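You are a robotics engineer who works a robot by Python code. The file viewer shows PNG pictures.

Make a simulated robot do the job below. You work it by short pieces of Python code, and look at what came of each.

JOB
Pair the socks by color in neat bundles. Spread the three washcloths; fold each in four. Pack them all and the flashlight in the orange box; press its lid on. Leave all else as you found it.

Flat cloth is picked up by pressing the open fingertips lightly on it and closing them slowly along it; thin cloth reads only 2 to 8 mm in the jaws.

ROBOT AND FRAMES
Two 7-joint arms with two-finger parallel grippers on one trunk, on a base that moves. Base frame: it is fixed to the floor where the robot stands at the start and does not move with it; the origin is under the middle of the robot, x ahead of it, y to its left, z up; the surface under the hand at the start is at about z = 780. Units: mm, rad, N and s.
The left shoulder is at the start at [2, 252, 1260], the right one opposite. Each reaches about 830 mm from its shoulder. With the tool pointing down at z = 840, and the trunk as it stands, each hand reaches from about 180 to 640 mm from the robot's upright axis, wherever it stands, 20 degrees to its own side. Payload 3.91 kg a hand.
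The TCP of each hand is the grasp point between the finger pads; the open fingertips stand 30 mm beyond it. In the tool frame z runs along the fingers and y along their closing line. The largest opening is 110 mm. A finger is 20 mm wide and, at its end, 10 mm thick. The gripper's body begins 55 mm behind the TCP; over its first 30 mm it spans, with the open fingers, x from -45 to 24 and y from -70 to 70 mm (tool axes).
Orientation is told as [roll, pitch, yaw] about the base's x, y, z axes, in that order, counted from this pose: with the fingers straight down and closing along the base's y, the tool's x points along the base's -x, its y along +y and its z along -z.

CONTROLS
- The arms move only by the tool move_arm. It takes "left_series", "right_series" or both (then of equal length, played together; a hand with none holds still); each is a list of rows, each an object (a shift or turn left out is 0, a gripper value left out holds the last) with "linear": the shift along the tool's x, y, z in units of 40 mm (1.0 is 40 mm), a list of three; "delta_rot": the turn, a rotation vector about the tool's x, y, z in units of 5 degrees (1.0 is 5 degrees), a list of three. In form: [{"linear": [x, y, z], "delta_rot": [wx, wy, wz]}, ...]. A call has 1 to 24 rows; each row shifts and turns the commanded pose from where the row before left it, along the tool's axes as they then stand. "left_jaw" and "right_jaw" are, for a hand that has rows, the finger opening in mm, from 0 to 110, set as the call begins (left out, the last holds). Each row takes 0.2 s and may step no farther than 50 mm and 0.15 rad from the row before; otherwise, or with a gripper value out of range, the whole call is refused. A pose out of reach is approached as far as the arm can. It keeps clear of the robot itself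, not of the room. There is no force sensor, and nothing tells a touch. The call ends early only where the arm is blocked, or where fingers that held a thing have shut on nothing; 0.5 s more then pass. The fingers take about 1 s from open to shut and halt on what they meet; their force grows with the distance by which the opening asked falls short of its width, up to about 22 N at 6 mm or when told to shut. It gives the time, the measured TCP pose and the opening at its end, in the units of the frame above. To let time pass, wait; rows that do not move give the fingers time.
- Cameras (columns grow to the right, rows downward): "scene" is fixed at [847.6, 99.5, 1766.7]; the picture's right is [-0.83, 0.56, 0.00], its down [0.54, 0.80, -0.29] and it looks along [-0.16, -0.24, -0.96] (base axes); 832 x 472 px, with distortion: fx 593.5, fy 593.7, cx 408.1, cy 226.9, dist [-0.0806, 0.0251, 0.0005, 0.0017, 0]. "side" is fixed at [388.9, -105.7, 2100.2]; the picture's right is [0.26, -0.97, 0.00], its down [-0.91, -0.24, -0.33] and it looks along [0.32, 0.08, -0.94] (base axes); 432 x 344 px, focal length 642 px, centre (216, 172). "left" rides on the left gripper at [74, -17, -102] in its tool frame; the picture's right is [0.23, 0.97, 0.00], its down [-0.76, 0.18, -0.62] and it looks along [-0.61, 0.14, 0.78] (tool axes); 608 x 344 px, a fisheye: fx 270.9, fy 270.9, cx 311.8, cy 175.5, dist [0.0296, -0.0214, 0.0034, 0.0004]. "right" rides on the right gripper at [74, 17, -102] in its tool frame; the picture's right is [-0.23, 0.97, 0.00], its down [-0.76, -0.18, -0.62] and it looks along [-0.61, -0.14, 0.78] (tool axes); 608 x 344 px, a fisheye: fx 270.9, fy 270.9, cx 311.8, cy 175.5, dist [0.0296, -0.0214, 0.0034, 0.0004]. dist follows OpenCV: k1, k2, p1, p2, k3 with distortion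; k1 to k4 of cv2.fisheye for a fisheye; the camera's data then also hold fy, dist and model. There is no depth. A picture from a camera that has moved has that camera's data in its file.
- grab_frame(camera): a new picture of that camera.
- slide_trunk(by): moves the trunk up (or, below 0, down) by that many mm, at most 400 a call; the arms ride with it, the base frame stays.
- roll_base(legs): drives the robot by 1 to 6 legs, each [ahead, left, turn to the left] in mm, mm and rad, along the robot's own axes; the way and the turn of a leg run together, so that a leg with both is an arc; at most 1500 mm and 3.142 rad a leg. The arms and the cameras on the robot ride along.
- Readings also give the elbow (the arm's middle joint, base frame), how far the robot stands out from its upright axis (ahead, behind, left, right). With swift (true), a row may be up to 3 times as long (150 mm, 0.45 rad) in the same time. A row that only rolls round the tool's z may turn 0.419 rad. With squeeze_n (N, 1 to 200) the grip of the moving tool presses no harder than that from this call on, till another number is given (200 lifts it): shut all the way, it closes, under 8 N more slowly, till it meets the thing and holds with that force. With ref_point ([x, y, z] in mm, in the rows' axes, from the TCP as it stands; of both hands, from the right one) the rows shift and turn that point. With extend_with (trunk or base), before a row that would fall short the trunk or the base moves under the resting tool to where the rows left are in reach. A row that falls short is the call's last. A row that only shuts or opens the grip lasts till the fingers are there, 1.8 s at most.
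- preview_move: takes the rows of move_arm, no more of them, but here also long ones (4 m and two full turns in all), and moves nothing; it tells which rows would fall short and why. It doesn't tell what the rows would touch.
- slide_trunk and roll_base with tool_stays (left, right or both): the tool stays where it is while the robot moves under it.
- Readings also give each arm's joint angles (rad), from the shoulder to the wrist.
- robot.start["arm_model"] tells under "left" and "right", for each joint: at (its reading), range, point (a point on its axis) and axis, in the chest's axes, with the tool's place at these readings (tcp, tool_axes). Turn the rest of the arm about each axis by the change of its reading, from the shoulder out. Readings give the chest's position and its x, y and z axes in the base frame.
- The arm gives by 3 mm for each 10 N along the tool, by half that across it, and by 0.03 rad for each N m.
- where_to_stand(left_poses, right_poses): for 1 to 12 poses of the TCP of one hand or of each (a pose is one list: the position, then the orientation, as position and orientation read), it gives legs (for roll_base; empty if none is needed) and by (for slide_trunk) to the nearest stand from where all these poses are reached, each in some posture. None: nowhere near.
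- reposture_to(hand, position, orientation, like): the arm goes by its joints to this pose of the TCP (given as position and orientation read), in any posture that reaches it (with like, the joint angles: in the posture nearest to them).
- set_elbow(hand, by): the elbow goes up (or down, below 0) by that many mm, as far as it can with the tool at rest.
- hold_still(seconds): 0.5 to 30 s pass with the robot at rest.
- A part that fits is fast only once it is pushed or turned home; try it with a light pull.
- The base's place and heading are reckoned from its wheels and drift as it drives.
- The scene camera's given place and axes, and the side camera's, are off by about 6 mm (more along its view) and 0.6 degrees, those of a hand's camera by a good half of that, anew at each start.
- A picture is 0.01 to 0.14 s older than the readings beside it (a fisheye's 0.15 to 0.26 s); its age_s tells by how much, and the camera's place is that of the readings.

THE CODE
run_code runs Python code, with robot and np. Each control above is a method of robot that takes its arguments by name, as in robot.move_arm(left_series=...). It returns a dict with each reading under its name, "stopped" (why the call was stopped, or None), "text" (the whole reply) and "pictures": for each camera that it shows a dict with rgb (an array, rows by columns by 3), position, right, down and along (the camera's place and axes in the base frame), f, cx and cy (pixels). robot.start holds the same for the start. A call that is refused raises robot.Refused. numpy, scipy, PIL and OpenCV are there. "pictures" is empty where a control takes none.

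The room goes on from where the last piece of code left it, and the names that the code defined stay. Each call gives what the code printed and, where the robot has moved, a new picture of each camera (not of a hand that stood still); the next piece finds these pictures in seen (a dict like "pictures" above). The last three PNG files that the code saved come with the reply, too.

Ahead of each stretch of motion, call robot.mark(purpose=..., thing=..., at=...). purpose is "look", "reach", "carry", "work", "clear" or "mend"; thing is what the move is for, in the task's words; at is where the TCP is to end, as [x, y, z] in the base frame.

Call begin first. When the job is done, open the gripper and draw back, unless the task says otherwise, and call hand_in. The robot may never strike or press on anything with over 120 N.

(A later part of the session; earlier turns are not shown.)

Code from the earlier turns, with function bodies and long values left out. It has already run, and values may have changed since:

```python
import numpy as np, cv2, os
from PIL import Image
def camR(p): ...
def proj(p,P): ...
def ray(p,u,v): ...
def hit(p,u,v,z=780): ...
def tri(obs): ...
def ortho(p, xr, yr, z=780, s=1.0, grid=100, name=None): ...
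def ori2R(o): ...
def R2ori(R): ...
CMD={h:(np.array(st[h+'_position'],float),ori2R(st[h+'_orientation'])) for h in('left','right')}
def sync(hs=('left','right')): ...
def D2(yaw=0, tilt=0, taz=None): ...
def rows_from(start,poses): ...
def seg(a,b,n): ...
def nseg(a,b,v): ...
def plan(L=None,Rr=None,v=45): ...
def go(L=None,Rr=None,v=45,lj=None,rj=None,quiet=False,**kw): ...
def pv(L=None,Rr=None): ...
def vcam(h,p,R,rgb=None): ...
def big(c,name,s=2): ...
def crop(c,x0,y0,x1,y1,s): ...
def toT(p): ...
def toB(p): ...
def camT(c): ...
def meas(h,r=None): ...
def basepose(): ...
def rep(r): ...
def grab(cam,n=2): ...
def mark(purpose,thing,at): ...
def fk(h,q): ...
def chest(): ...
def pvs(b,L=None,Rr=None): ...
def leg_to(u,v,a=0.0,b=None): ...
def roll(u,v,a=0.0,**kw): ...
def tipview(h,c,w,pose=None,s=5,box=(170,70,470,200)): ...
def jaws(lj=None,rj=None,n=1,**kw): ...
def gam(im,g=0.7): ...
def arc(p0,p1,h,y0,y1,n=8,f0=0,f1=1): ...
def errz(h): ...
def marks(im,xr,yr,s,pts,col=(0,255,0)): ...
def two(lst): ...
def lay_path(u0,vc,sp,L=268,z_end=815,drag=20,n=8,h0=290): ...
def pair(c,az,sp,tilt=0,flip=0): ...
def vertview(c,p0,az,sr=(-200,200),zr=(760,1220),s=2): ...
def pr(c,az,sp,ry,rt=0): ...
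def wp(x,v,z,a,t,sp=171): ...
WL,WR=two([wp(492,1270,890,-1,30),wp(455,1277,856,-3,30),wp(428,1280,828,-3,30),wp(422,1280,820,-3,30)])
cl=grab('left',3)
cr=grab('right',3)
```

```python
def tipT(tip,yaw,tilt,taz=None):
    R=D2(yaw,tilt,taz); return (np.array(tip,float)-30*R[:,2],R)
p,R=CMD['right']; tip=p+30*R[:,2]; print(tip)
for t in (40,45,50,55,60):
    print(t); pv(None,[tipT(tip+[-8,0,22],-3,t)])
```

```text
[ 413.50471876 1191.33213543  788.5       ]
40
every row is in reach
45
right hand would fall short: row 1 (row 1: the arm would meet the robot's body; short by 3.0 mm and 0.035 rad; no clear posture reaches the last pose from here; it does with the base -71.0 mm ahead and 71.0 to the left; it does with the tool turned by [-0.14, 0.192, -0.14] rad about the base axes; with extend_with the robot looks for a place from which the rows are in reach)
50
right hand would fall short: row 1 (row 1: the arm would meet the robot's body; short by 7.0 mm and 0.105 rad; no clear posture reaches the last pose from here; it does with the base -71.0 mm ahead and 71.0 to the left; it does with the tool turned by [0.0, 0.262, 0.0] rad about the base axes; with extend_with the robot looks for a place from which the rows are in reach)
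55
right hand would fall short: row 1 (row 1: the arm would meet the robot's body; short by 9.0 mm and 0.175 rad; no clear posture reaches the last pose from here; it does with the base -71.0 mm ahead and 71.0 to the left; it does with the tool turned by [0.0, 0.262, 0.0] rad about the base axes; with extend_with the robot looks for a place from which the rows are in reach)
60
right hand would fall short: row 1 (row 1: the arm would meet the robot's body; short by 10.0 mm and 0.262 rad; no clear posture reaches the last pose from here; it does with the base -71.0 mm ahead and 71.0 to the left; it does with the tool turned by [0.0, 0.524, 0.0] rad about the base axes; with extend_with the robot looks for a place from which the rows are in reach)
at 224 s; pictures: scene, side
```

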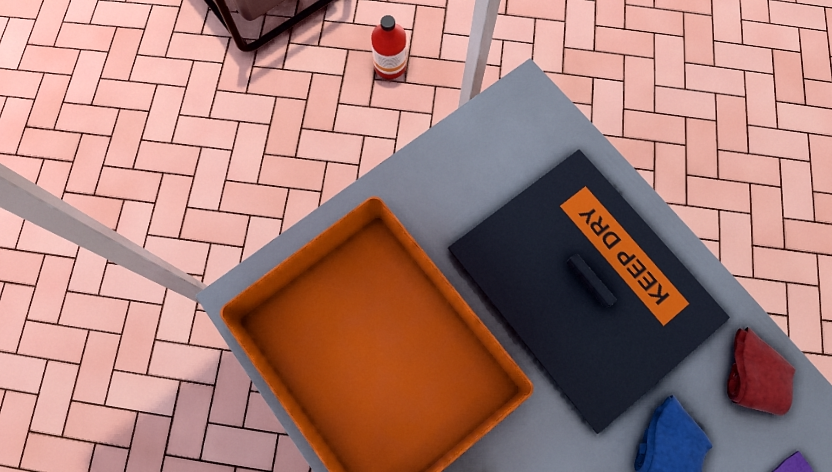

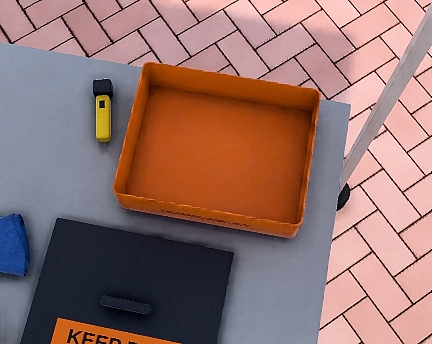

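```python
mark('clear','white washcloth',[392,1170,880])
pl=CMD['left'][0].copy()
go([(np.array([pl[0],pl[1],812.0]),None)],[tipT(tip+[-8,0,16],-3,38)],v=20)
go(None,[tipT(tip+[-8,-8,16],-3,38),tipT(tip+[-9,-15,17],-3,38),tipT(tip+[-10,-18,20],-3,37),tipT(tip+[-10,-18,50],-3,25),tipT(tip+[-5,-15,80],-3,12)],v=35,rj=44)
cl=grab('left',3); cr=grab('right',3)
big(cl,'l.png'); big(cr,'r.png')
```

```text
t=224.9 stopped=None
 left: [ 430.1 1366.8  816. ] rpy=[ 0.1 -0.2 -3. ] w=4.6 err=[-0.4 -1.1  4. ] q=[1.501, 0.939, -1.927, 2.344, 0.902, -1.288, 1.497] elbow=[ 400. 1656. 1110.]
 right: [ 387.7 1192.5  828.3] rpy=[ -0.1 -38.3  -2.9] w=4.3 err=[0.6 0.2 0.2] q=[1.314, -0.11, -2.07, 2.059, 0.38, -1.998, 2.29] elbow=[ 466.  962. 1011.]
 base [ 1.623590e+02  1.151421e+03 -4.000000e-03] trunk [-460.0, 54.0]
t=226.8 stopped=None
 left: [ 430. 1367.  816.] rpy=[ 0.2 -0.2 -3.1] w=4.3 err=[-0.5 -0.9  4. ] q=[1.503, 0.941, -1.927, 2.346, 0.902, -1.292, 1.497] elbow=[ 400. 1656. 1109.]
 right: [ 402.  1176.   898.3] rpy=[  0.  -12.1  -2.8] w=44.2 err=[-0.2 -0.7  0.5] q=[1.557, 0.061, -1.77, 2.206, 0.997, -1.73, 2.201] elbow=[ 514.  908. 1086.]
 base [ 1.623590e+02  1.151421e+03 -4.000000e-03] trunk [-460.0, 54.0]
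at 227 s; pictures: scene, right, left, side, l.png, r.png
```

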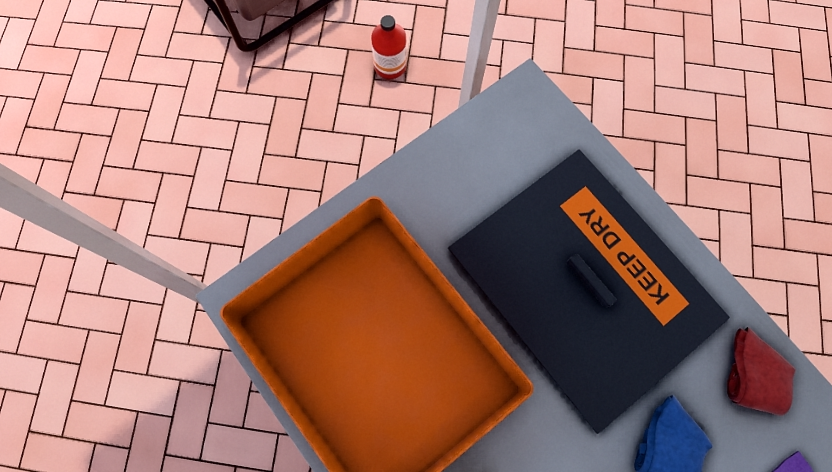

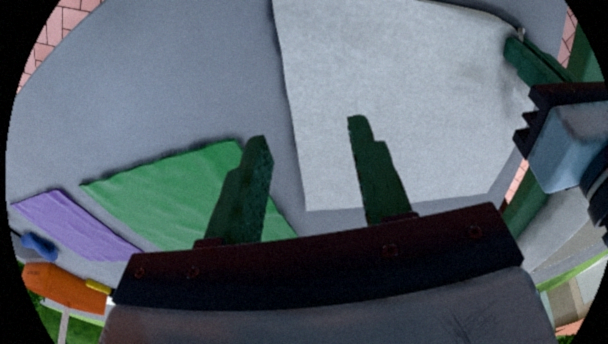

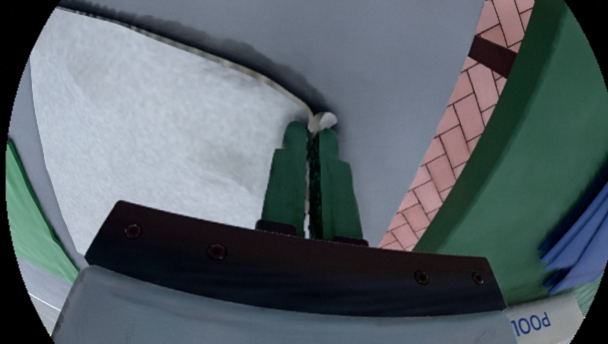

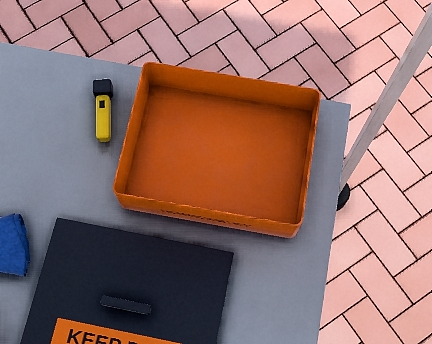

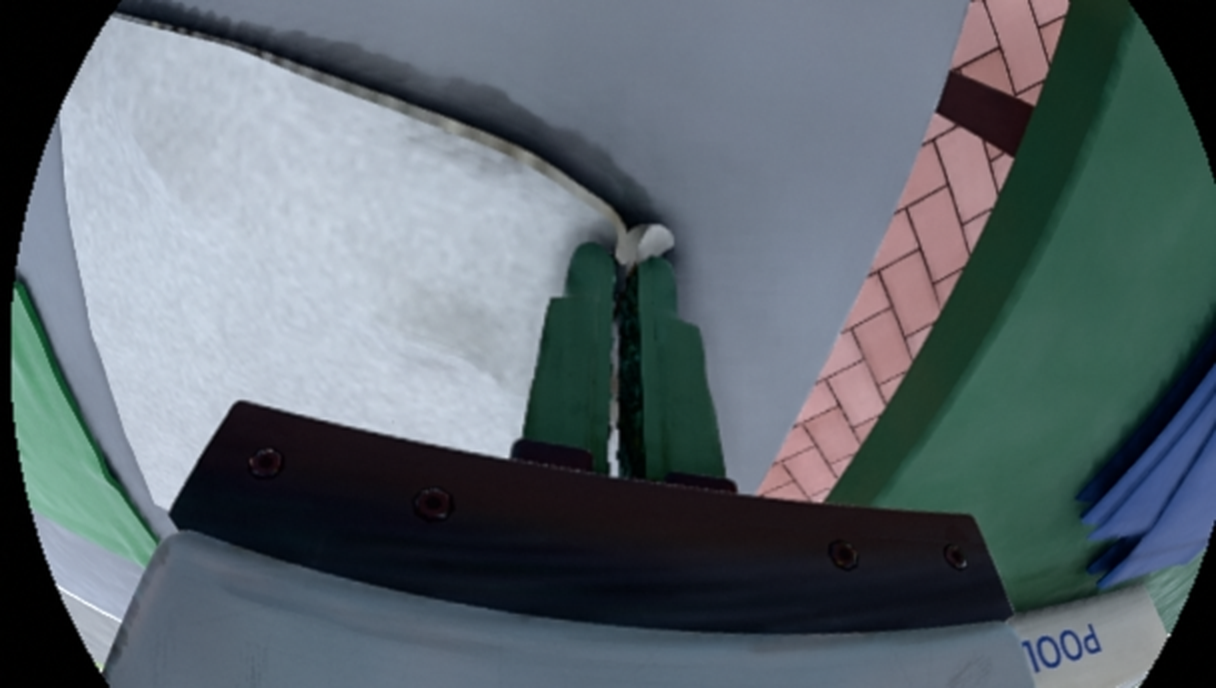

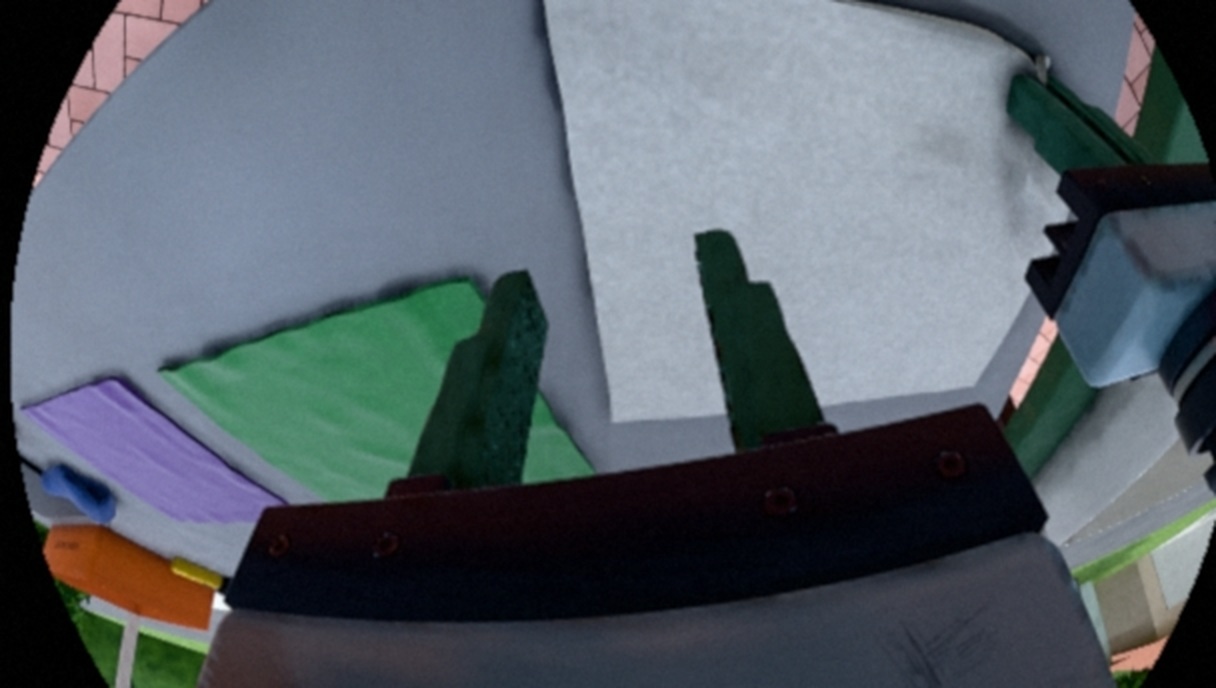

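```python
mark('clear','white washcloth',[440,1386,930])
pl=CMD['left'][0].copy(); t=np.array([np.sin(np.radians(3)),np.cos(np.radians(3)),0])
go([(pl+t*4,None),(pl+t*11,None),(pl+t*18,None),(pl+t*21,None),(pl+t*22+[0,0,6],None),(pl+t*22+[3,0,45],None),(pl+t*20+[8,0,85],None),(pl+t*16+[14,0,118],None)],None,v=45,lj=44)
cl=grab('left',3); cr=grab('right',3)
big(cl,'l.png'); 
a=ortho(cl,(300,800),(1080,1480),783,1.6,50); b=ortho(cr,(300,800),(1080,1480),783,1.6,50)
Image.fromarray(np.hstack([a,b])).save('o.png')
```

```text
t=228.8 stopped=None
 left: [ 445.3 1383.9  930.8] rpy=[ 0.1 -0.2 -3. ] w=44.4 err=[-0.1  0.   0.8] q=[1.749, 1.073, -1.765, 2.508, 1.257, -1.44, 1.414] elbow=[ 384. 1682. 1170.]
 right: [ 402.4 1176.3  898.1] rpy=[ -0.  -12.2  -2.8] w=44.2 err=[ 0.1 -0.4  0.3] q=[1.557, 0.059, -1.772, 2.204, 0.993, -1.731, 2.203] elbow=[ 513.  909. 1086.]
 base [ 1.623590e+02  1.151421e+03 -4.000000e-03] trunk [-460.0, 54.0]
at 229 s; pictures: scene, left, side, l.png, o.png
```

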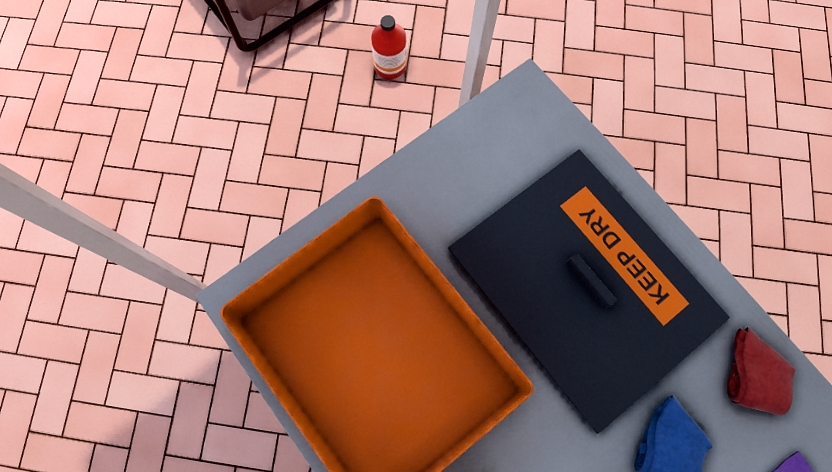

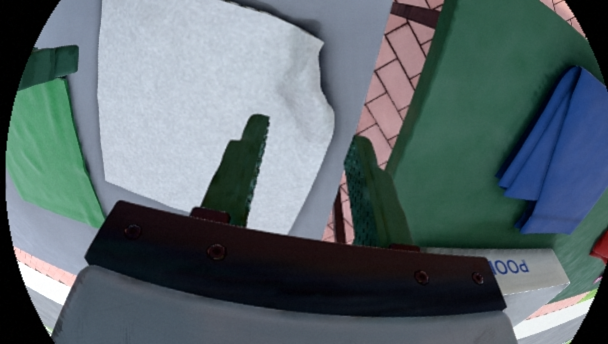

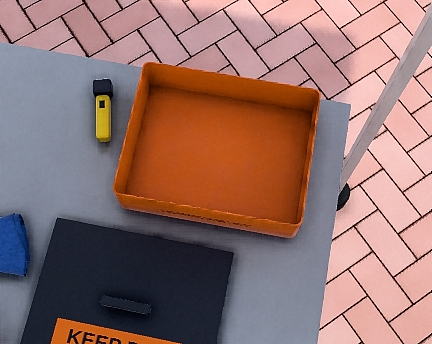

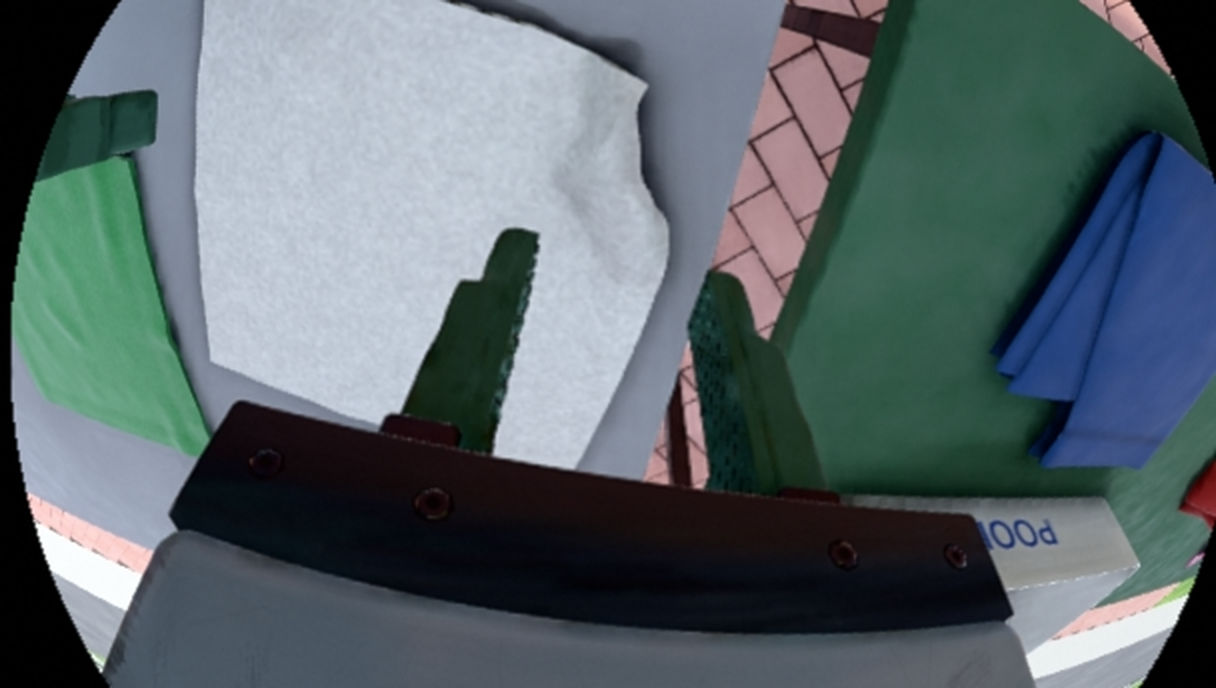

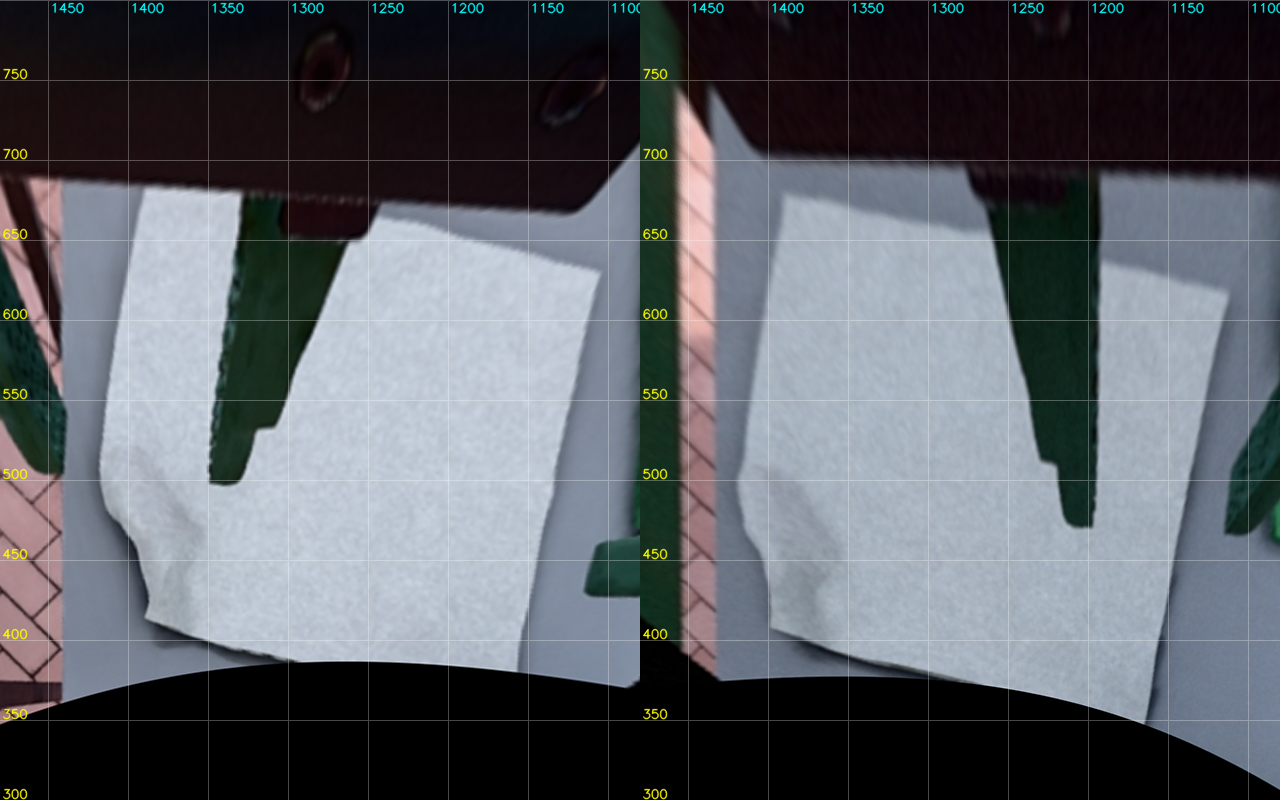

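```python
cl=grab('left',6); cr=grab('right',6)
def cr2(c,x0,y0,x1,y1,s,lo=None,hi=None):
    im=c['rgb'][y0:y1,x0:x1].astype(float)
    if lo is not None: im=np.clip((im-lo)/(hi-lo),0,1)*255
    return np.array(Image.fromarray(im.astype(np.uint8)).resize((int((x1-x0)*s),int((y1-y0)*s)),Image.BICUBIC))
Image.fromarray(cr2(cl,230,0,380,160,6,30,210)).save('l.png')
Image.fromarray(cr2(cr,430,0,580,160,6,30,200)).save('r.png')
```

```text
at 229 s; pictures: l.png, r.png
```

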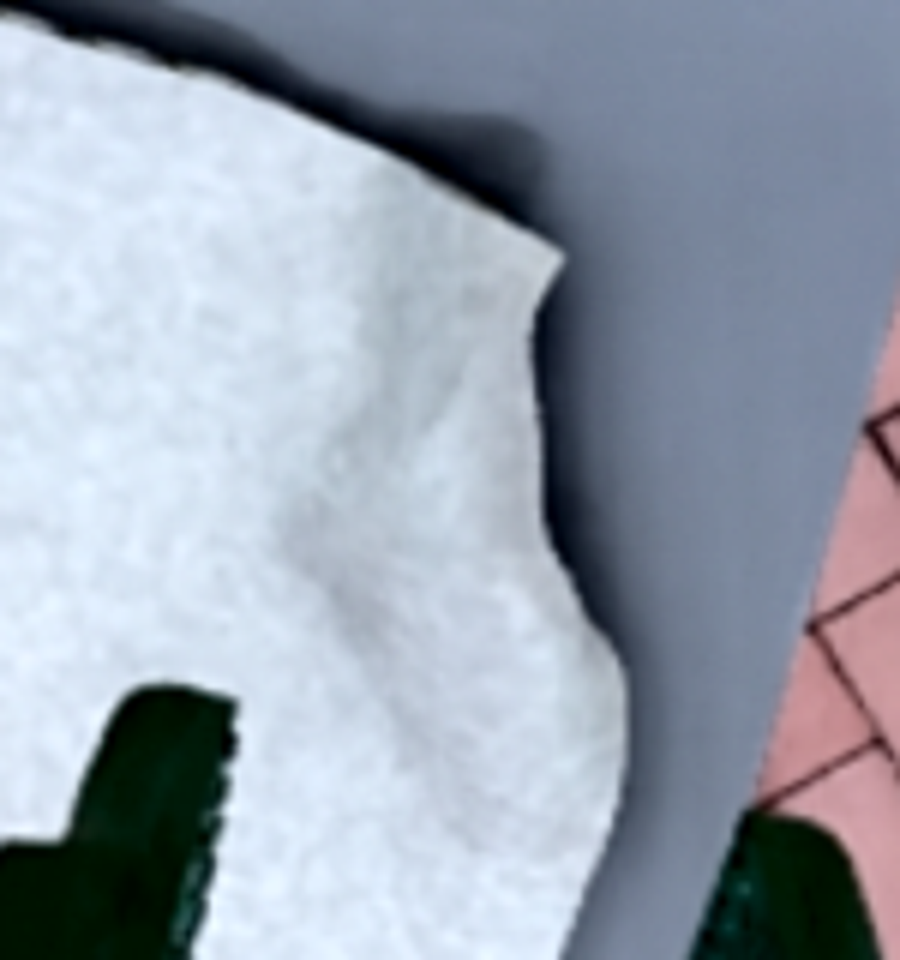

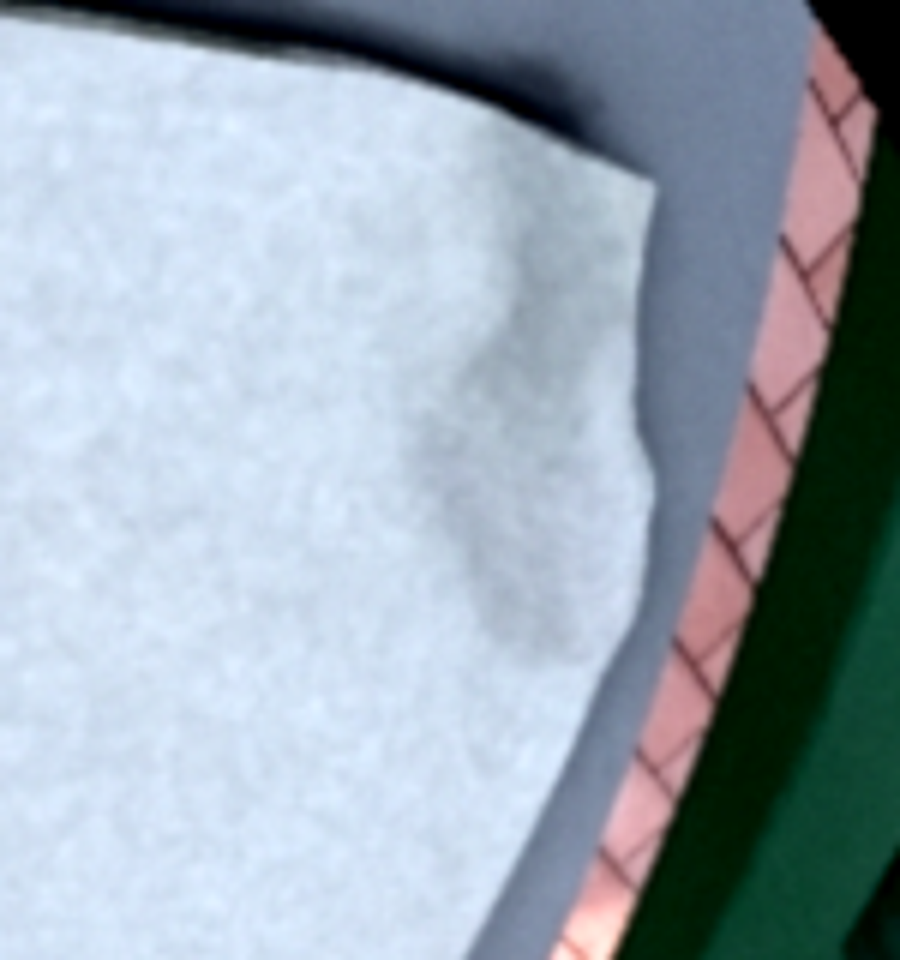

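```python
print({h:[np.round(j['range'],2).tolist() for j in robot.start['arm_model'][h]['joints']] for h in ('left','right')} if 'joints' in robot.start['arm_model']['left'] else robot.start['arm_model']['left'].keys())
def fpair(c,az,sp,tilt=0,taz=None):
    # two hands at the ends of a fold line, closing across it; c = centre of the fingertips' line + 30 (TCP z when vertical)
    c=np.array(c,float); a=np.radians(az); t=np.array([-np.sin(a),np.cos(a),0]); o=np.array([4,2.5,1.5]); z=np.array([0,0,30.])
    taz=az if taz is None else taz
    return tipT(c+t*sp/2+o-z,az-90,tilt,taz),tipT(c-t*sp/2-o-z,az+90,tilt,taz)
C=[515,1277]; az=-11.8
seq=[fpair([*C,885],az,228),fpair([*C,810],az,228),fpair([*C,960],az,228),fpair([540,1277,950],0,228),fpair([430,1277,825],0,228,25),fpair([400,1277,860],0,228,25)]
pv(*two(seq));
```

```text
dict_keys(['at', 'range', 'point', 'axis', 'slides', 'tcp', 'tool_axes'])
left hand would fall short: row 5, 6 (row 5: joint 4 at its end (1 is at the shoulder); short by 53.0 mm and 0.122 rad; the last pose is in reach with the trunk moved by 50.0 mm; with extend_with the robot looks for a place from which the rows are in reach)
at 229 s; pictures: scene, side
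```

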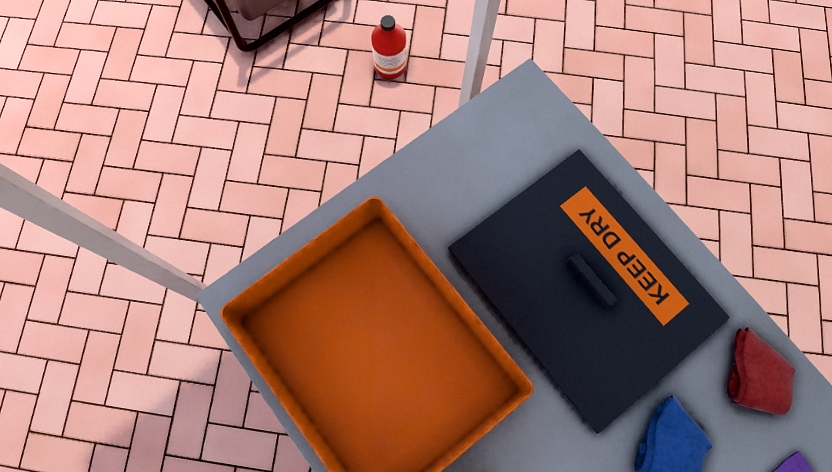

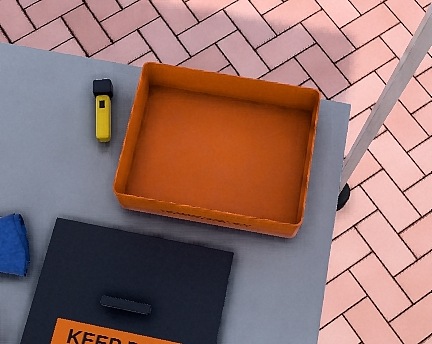

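```python
seq=[fpair([*C,885],az,228),fpair([*C,810],az,228),fpair([*C,960],az,228),fpair([600,1277,950],0,228),fpair([490,1277,825],0,228,22),fpair([480,1277,870],0,228,10)]
r=pv(*two(seq))
if 'every row' in r['text']:
    mark('reach','white washcloth',seq[0][0][0])
    go(*two(seq[:1]),v=40,lj=50,rj=50)
    cl=grab('left',3); cr=grab('right',3)
    a=ortho(cl,(300,750),(1080,1480),785,1.6,50); b=ortho(cr,(300,750),(1080,1480),782,1.6,50)
    Image.fromarray(np.hstack([a,b])).save('o.png')
```

```text
every row is in reach
t=231.9 stopped=None
 left: [ 542.3 1391.1  887.5] rpy=[-0.00e+00 -1.00e-01 -1.02e+02] w=50.4 err=[ 0. -0.  1.] q=[1.834, 0.941, -1.915, 2.129, 1.318, -1.257, -0.541] elbow=[ 420. 1656. 1179.]
 right: [ 488.6 1162.7  884.5] rpy=[ 0.1 -0.2 78.3] w=50.2 err=[ 0.9 -0.3  1. ] q=[1.763, 0.188, -1.847, 1.948, 1.328, -1.34, 0.436] elbow=[ 529.  865. 1150.]
 base [ 1.624590e+02  1.151415e+03 -4.000000e-03] trunk [-460.0, 54.0]
at 232 s; pictures: scene, right, left, side, o.png
```

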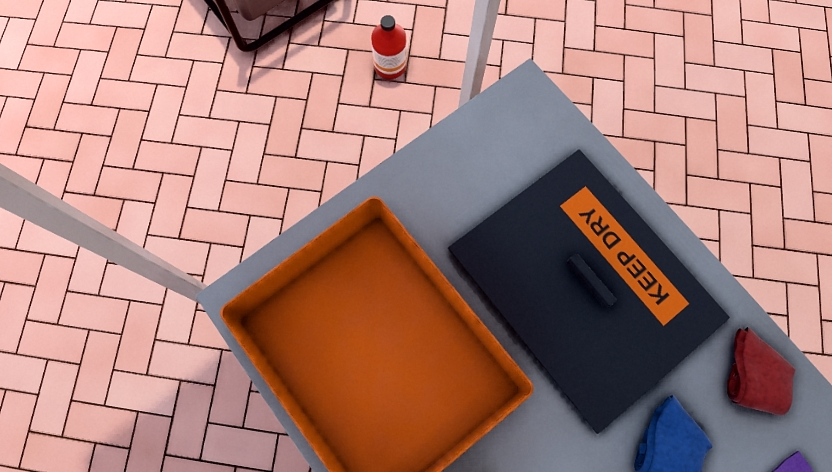

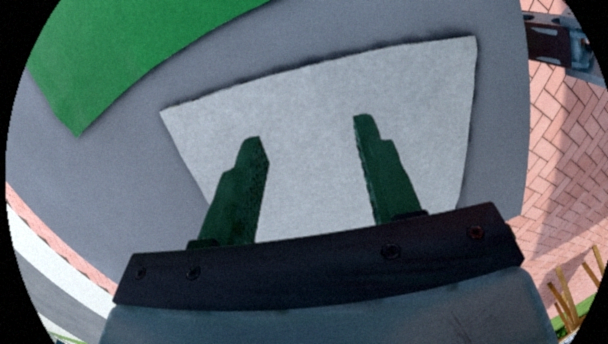

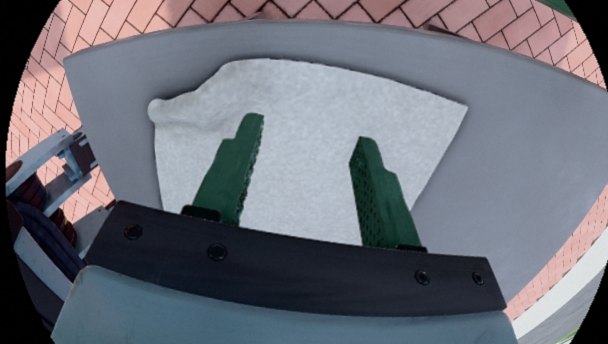

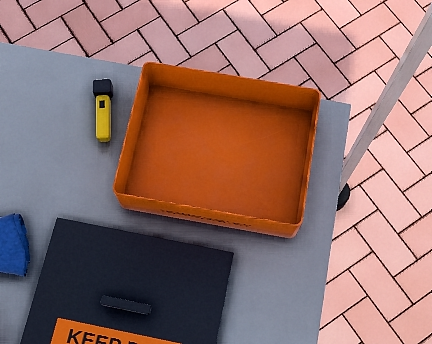

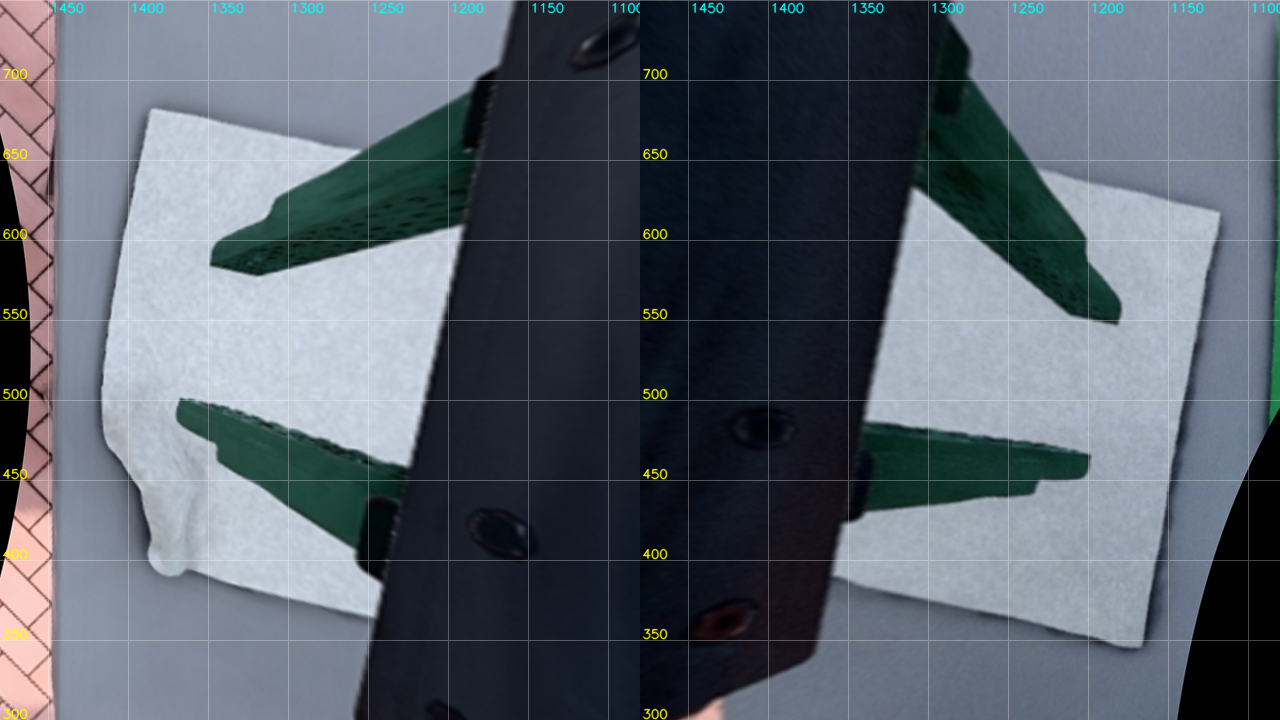

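```python
az=-12
PL=np.array([540.1,1388.6,810.0]); PR=np.array([483.6,1167.4,807.5])
mark('reach','white washcloth',PL)
go([(PL+[0,0,14],D2(az-90)),(PL,None)],[(PR+[0,0,14],D2(az+90)),(PR,None)],v=[35,14])
```

```text
t=232.9 stopped=None
 left: [ 540.2 1388.6  813.9] rpy=[ 1.000e-01  0.000e+00 -1.018e+02] w=50.4 err=[ 0.1 -0.   3.9] q=[1.679, 0.874, -1.96, 2.011, 1.173, -1.141, -0.522] elbow=[ 429. 1641. 1142.]
 right: [ 484.8 1166.9  810.8] rpy=[-0.  -0.2 78.3] w=50.2 err=[ 1.2 -0.5  3.3] q=[1.642, 0.143, -1.953, 1.822, 1.199, -1.243, 0.424] elbow=[ 520.  880. 1109.]
 base [ 1.623590e+02  1.151421e+03 -4.000000e-03] trunk [-460.0, 54.0]
at 233 s; pictures: scene, right, left, side
```

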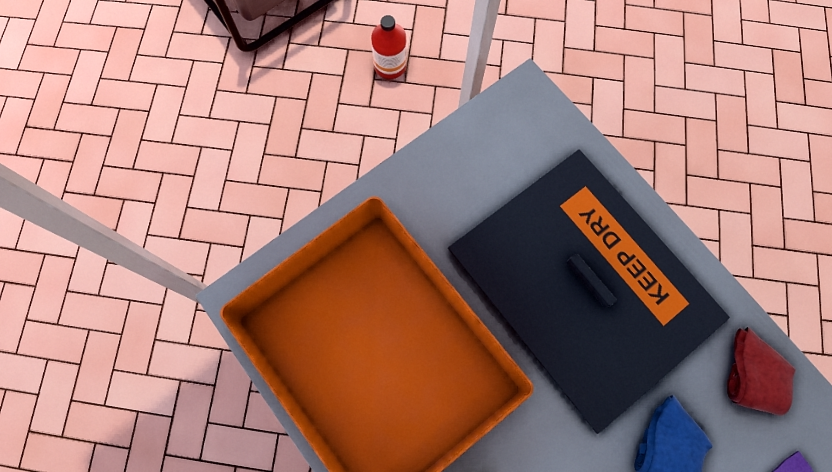

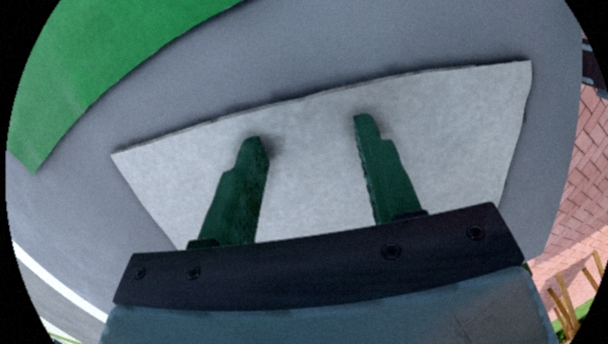

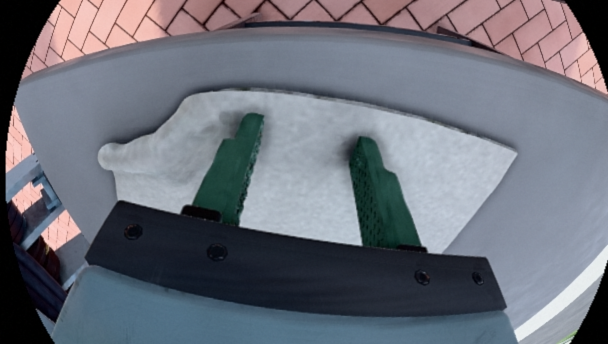

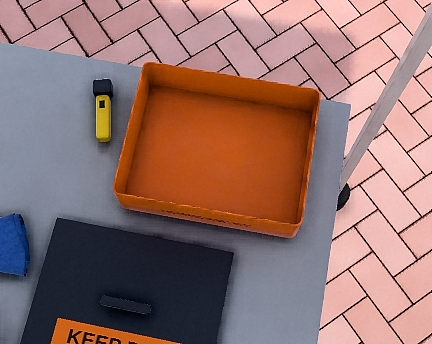

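```python
mark('work','white washcloth',PL)
jaws(0,0)
cl=grab('left',3); cr=grab('right',3)
a=ortho(cl,(300,750),(1080,1480),785,1.6,50); b=ortho(cr,(300,750),(1080,1480),782,1.6,50)
Image.fromarray(np.hstack([a,b])).save('o.png')
```

```text
t=238.1 stopped=None
 left: [ 540.2 1387.8  814.3] rpy=[-1.000e-01  0.000e+00 -1.023e+02] w=7.2 err=[ 0.1 -0.8  4.3] q=[1.681, 0.873, -1.957, 2.012, 1.176, -1.147, -0.529] elbow=[ 429. 1641. 1141.]
 right: [ 484.  1167.7  810.6] rpy=[-0.3 -0.3 78.2] w=6.5 err=[0.4 0.3 3.1] q=[1.642, 0.141, -1.953, 1.827, 1.192, -1.246, 0.431] elbow=[ 520.  880. 1108.]
 base [ 1.623590e+02  1.151421e+03 -4.000000e-03] trunk [-460.0, 54.0]
at 238 s; pictures: scene, right, left, side, o.png
```

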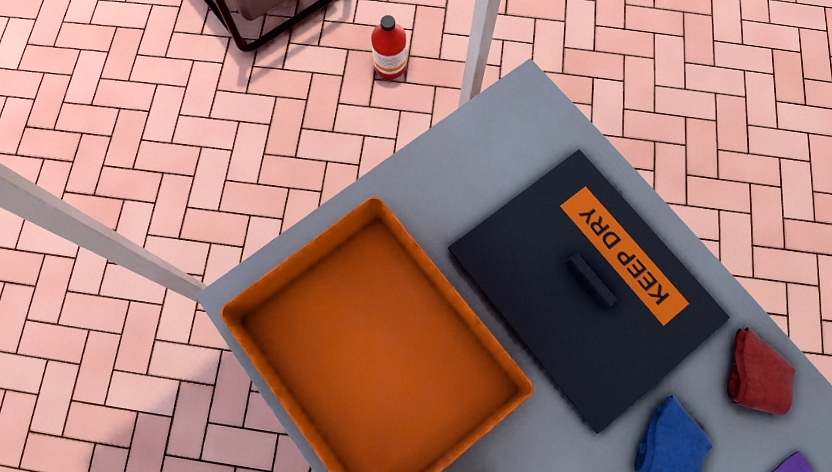

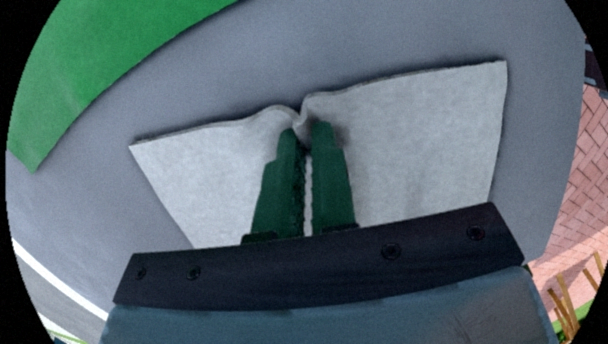

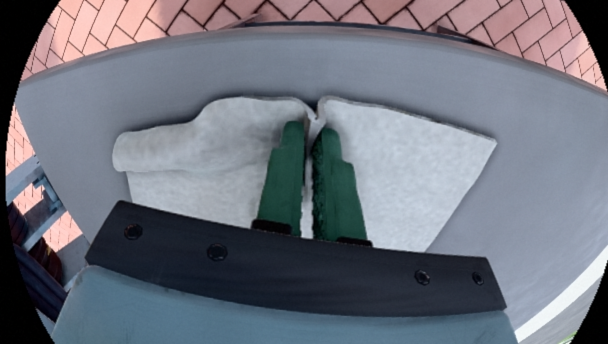

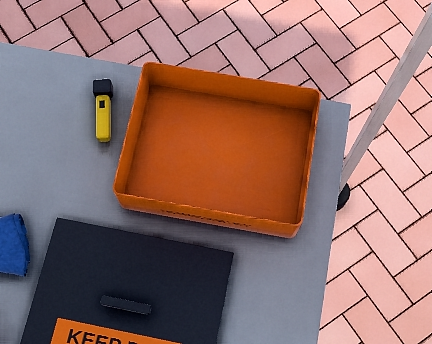

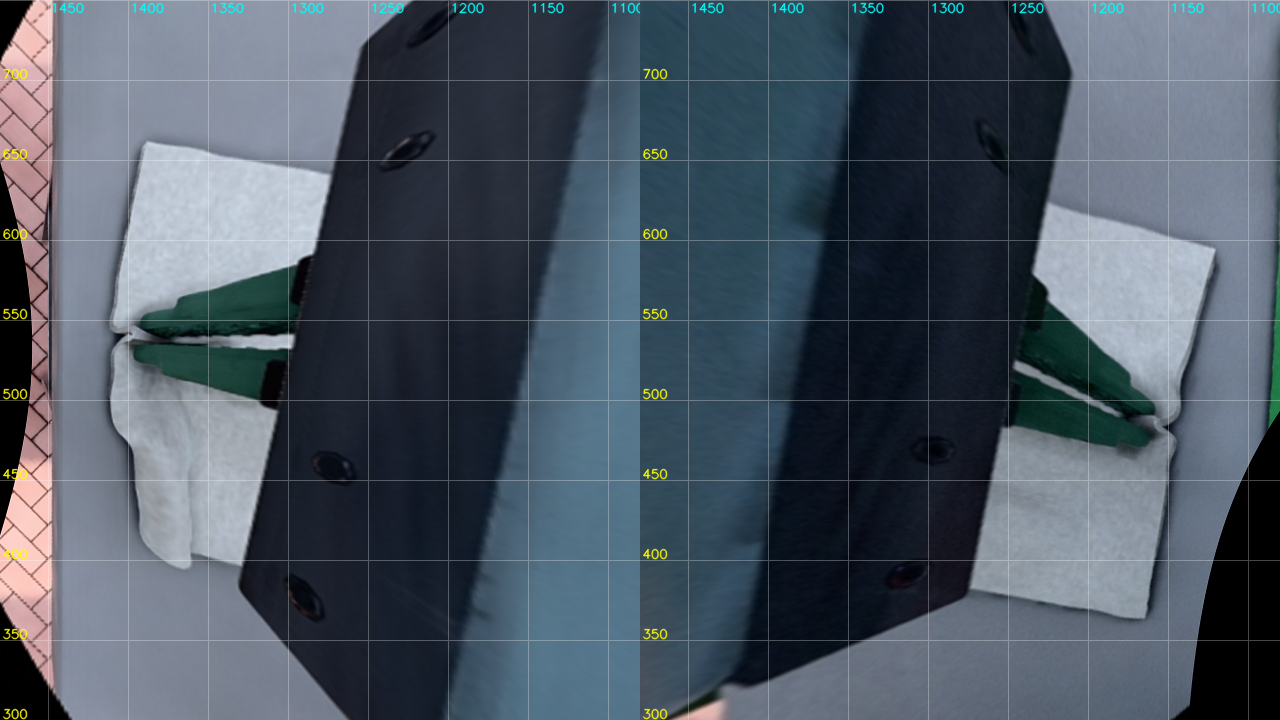

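```python
c0=(PL+PR)/2; print(c0)
SP=223
seq=[fpair([c0[0],c0[1],850],-12.4,SP),fpair([c0[0]+3,c0[1],900],-12,SP),fpair([c0[0]+20,c0[1],942],-9,SP),fpair([c0[0]+55,c0[1],955],-4,SP),fpair([600,1277,952],0,SP)]
mark('work','white washcloth',seq[-1][0][0])
go(*two(seq),v=26)
cl=grab('left',3); cr=grab('right',3); big(cl,'l.png'); big(cr,'r.png')
```

```text
[ 511.85 1278.    808.75]
t=240.7 stopped=None
 left: [ 603.8 1391.2  955.2] rpy=[  0.2   0.3 -90.1] w=6.5 err=[-0.2  0.2  1.7] q=[1.946, 0.881, -1.812, 1.962, 1.513, -1.372, -0.485] elbow=[ 436. 1642. 1208.]
 right: [ 596.2 1163.   952.1] rpy=[-0.5  0.1 90. ] w=4.3 err=[0.2 0.  1.6] q=[1.876, 0.194, -1.728, 1.655, 1.525, -1.412, -0.105] elbow=[ 533.  865. 1192.]
 base [ 1.623590e+02  1.151421e+03 -4.000000e-03] trunk [-460.0, 54.0]
at 242 s; pictures: scene, right, left, side, l.png, r.png
```

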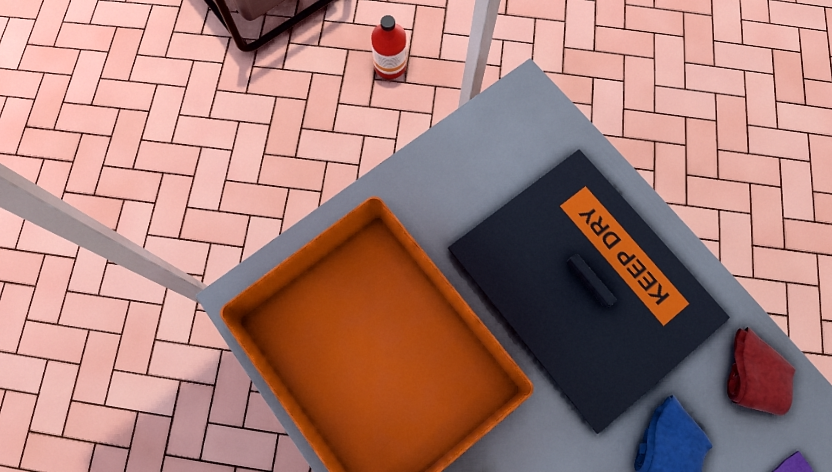

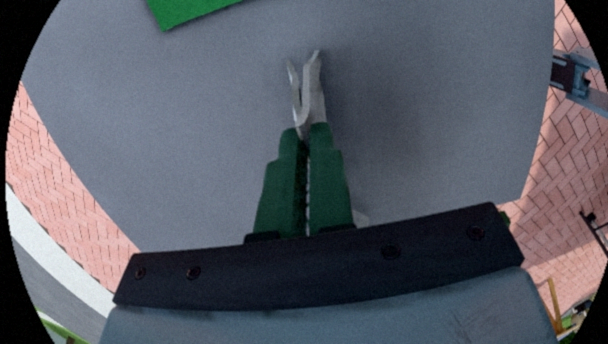

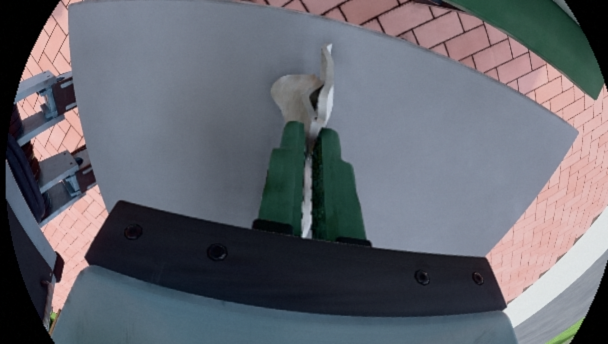

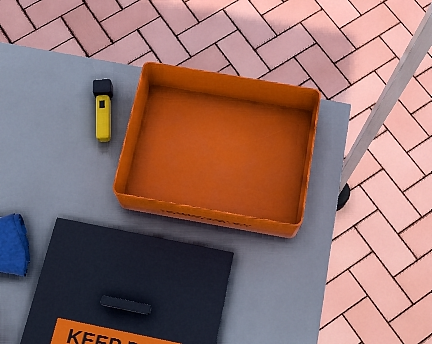

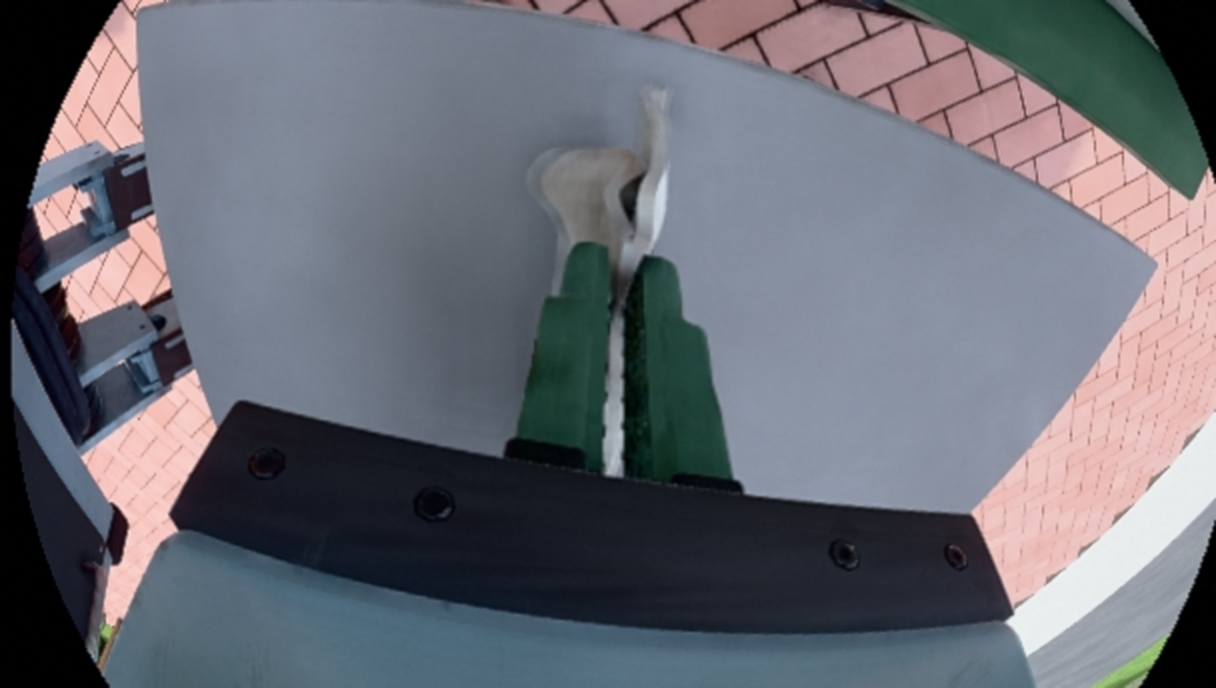

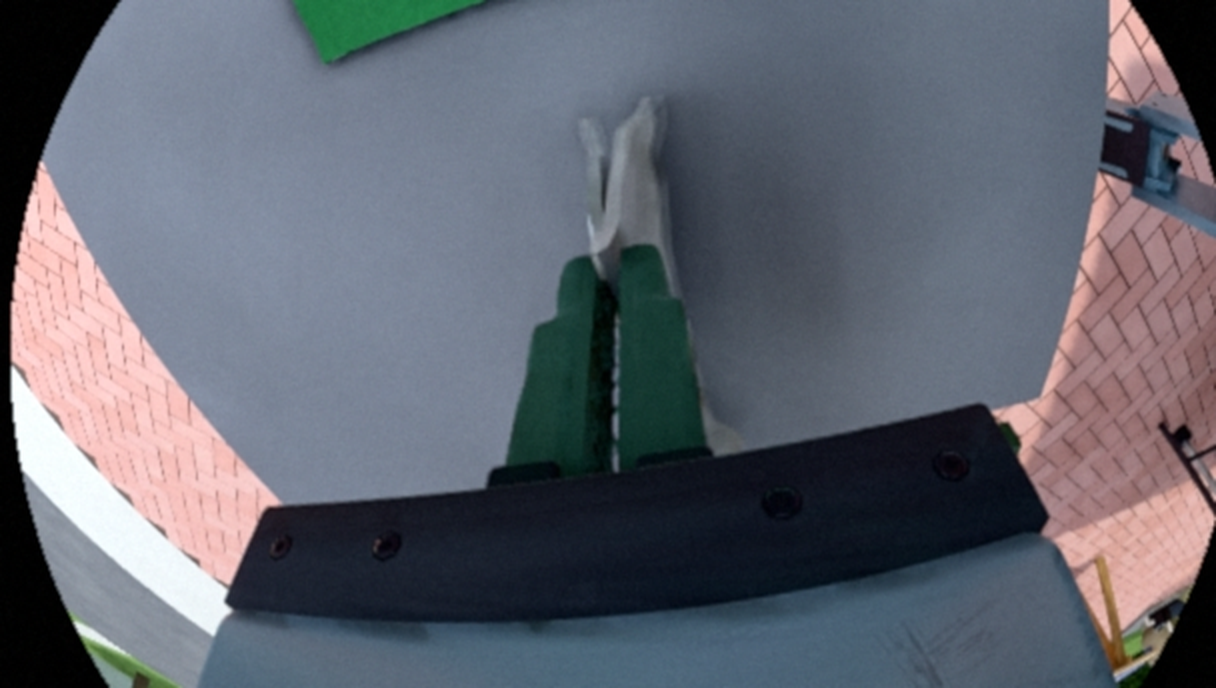

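```python
cl=grab('left',5)
Image.fromarray(cr2(cl,240,20,380,150,7,20,200)).save('l.png')
cr=grab('right',5)
Image.fromarray(cr2(cr,250,20,420,250,4,20,200)).save('r.png')
```

```text
at 243 s; pictures: l.png, r.png
```

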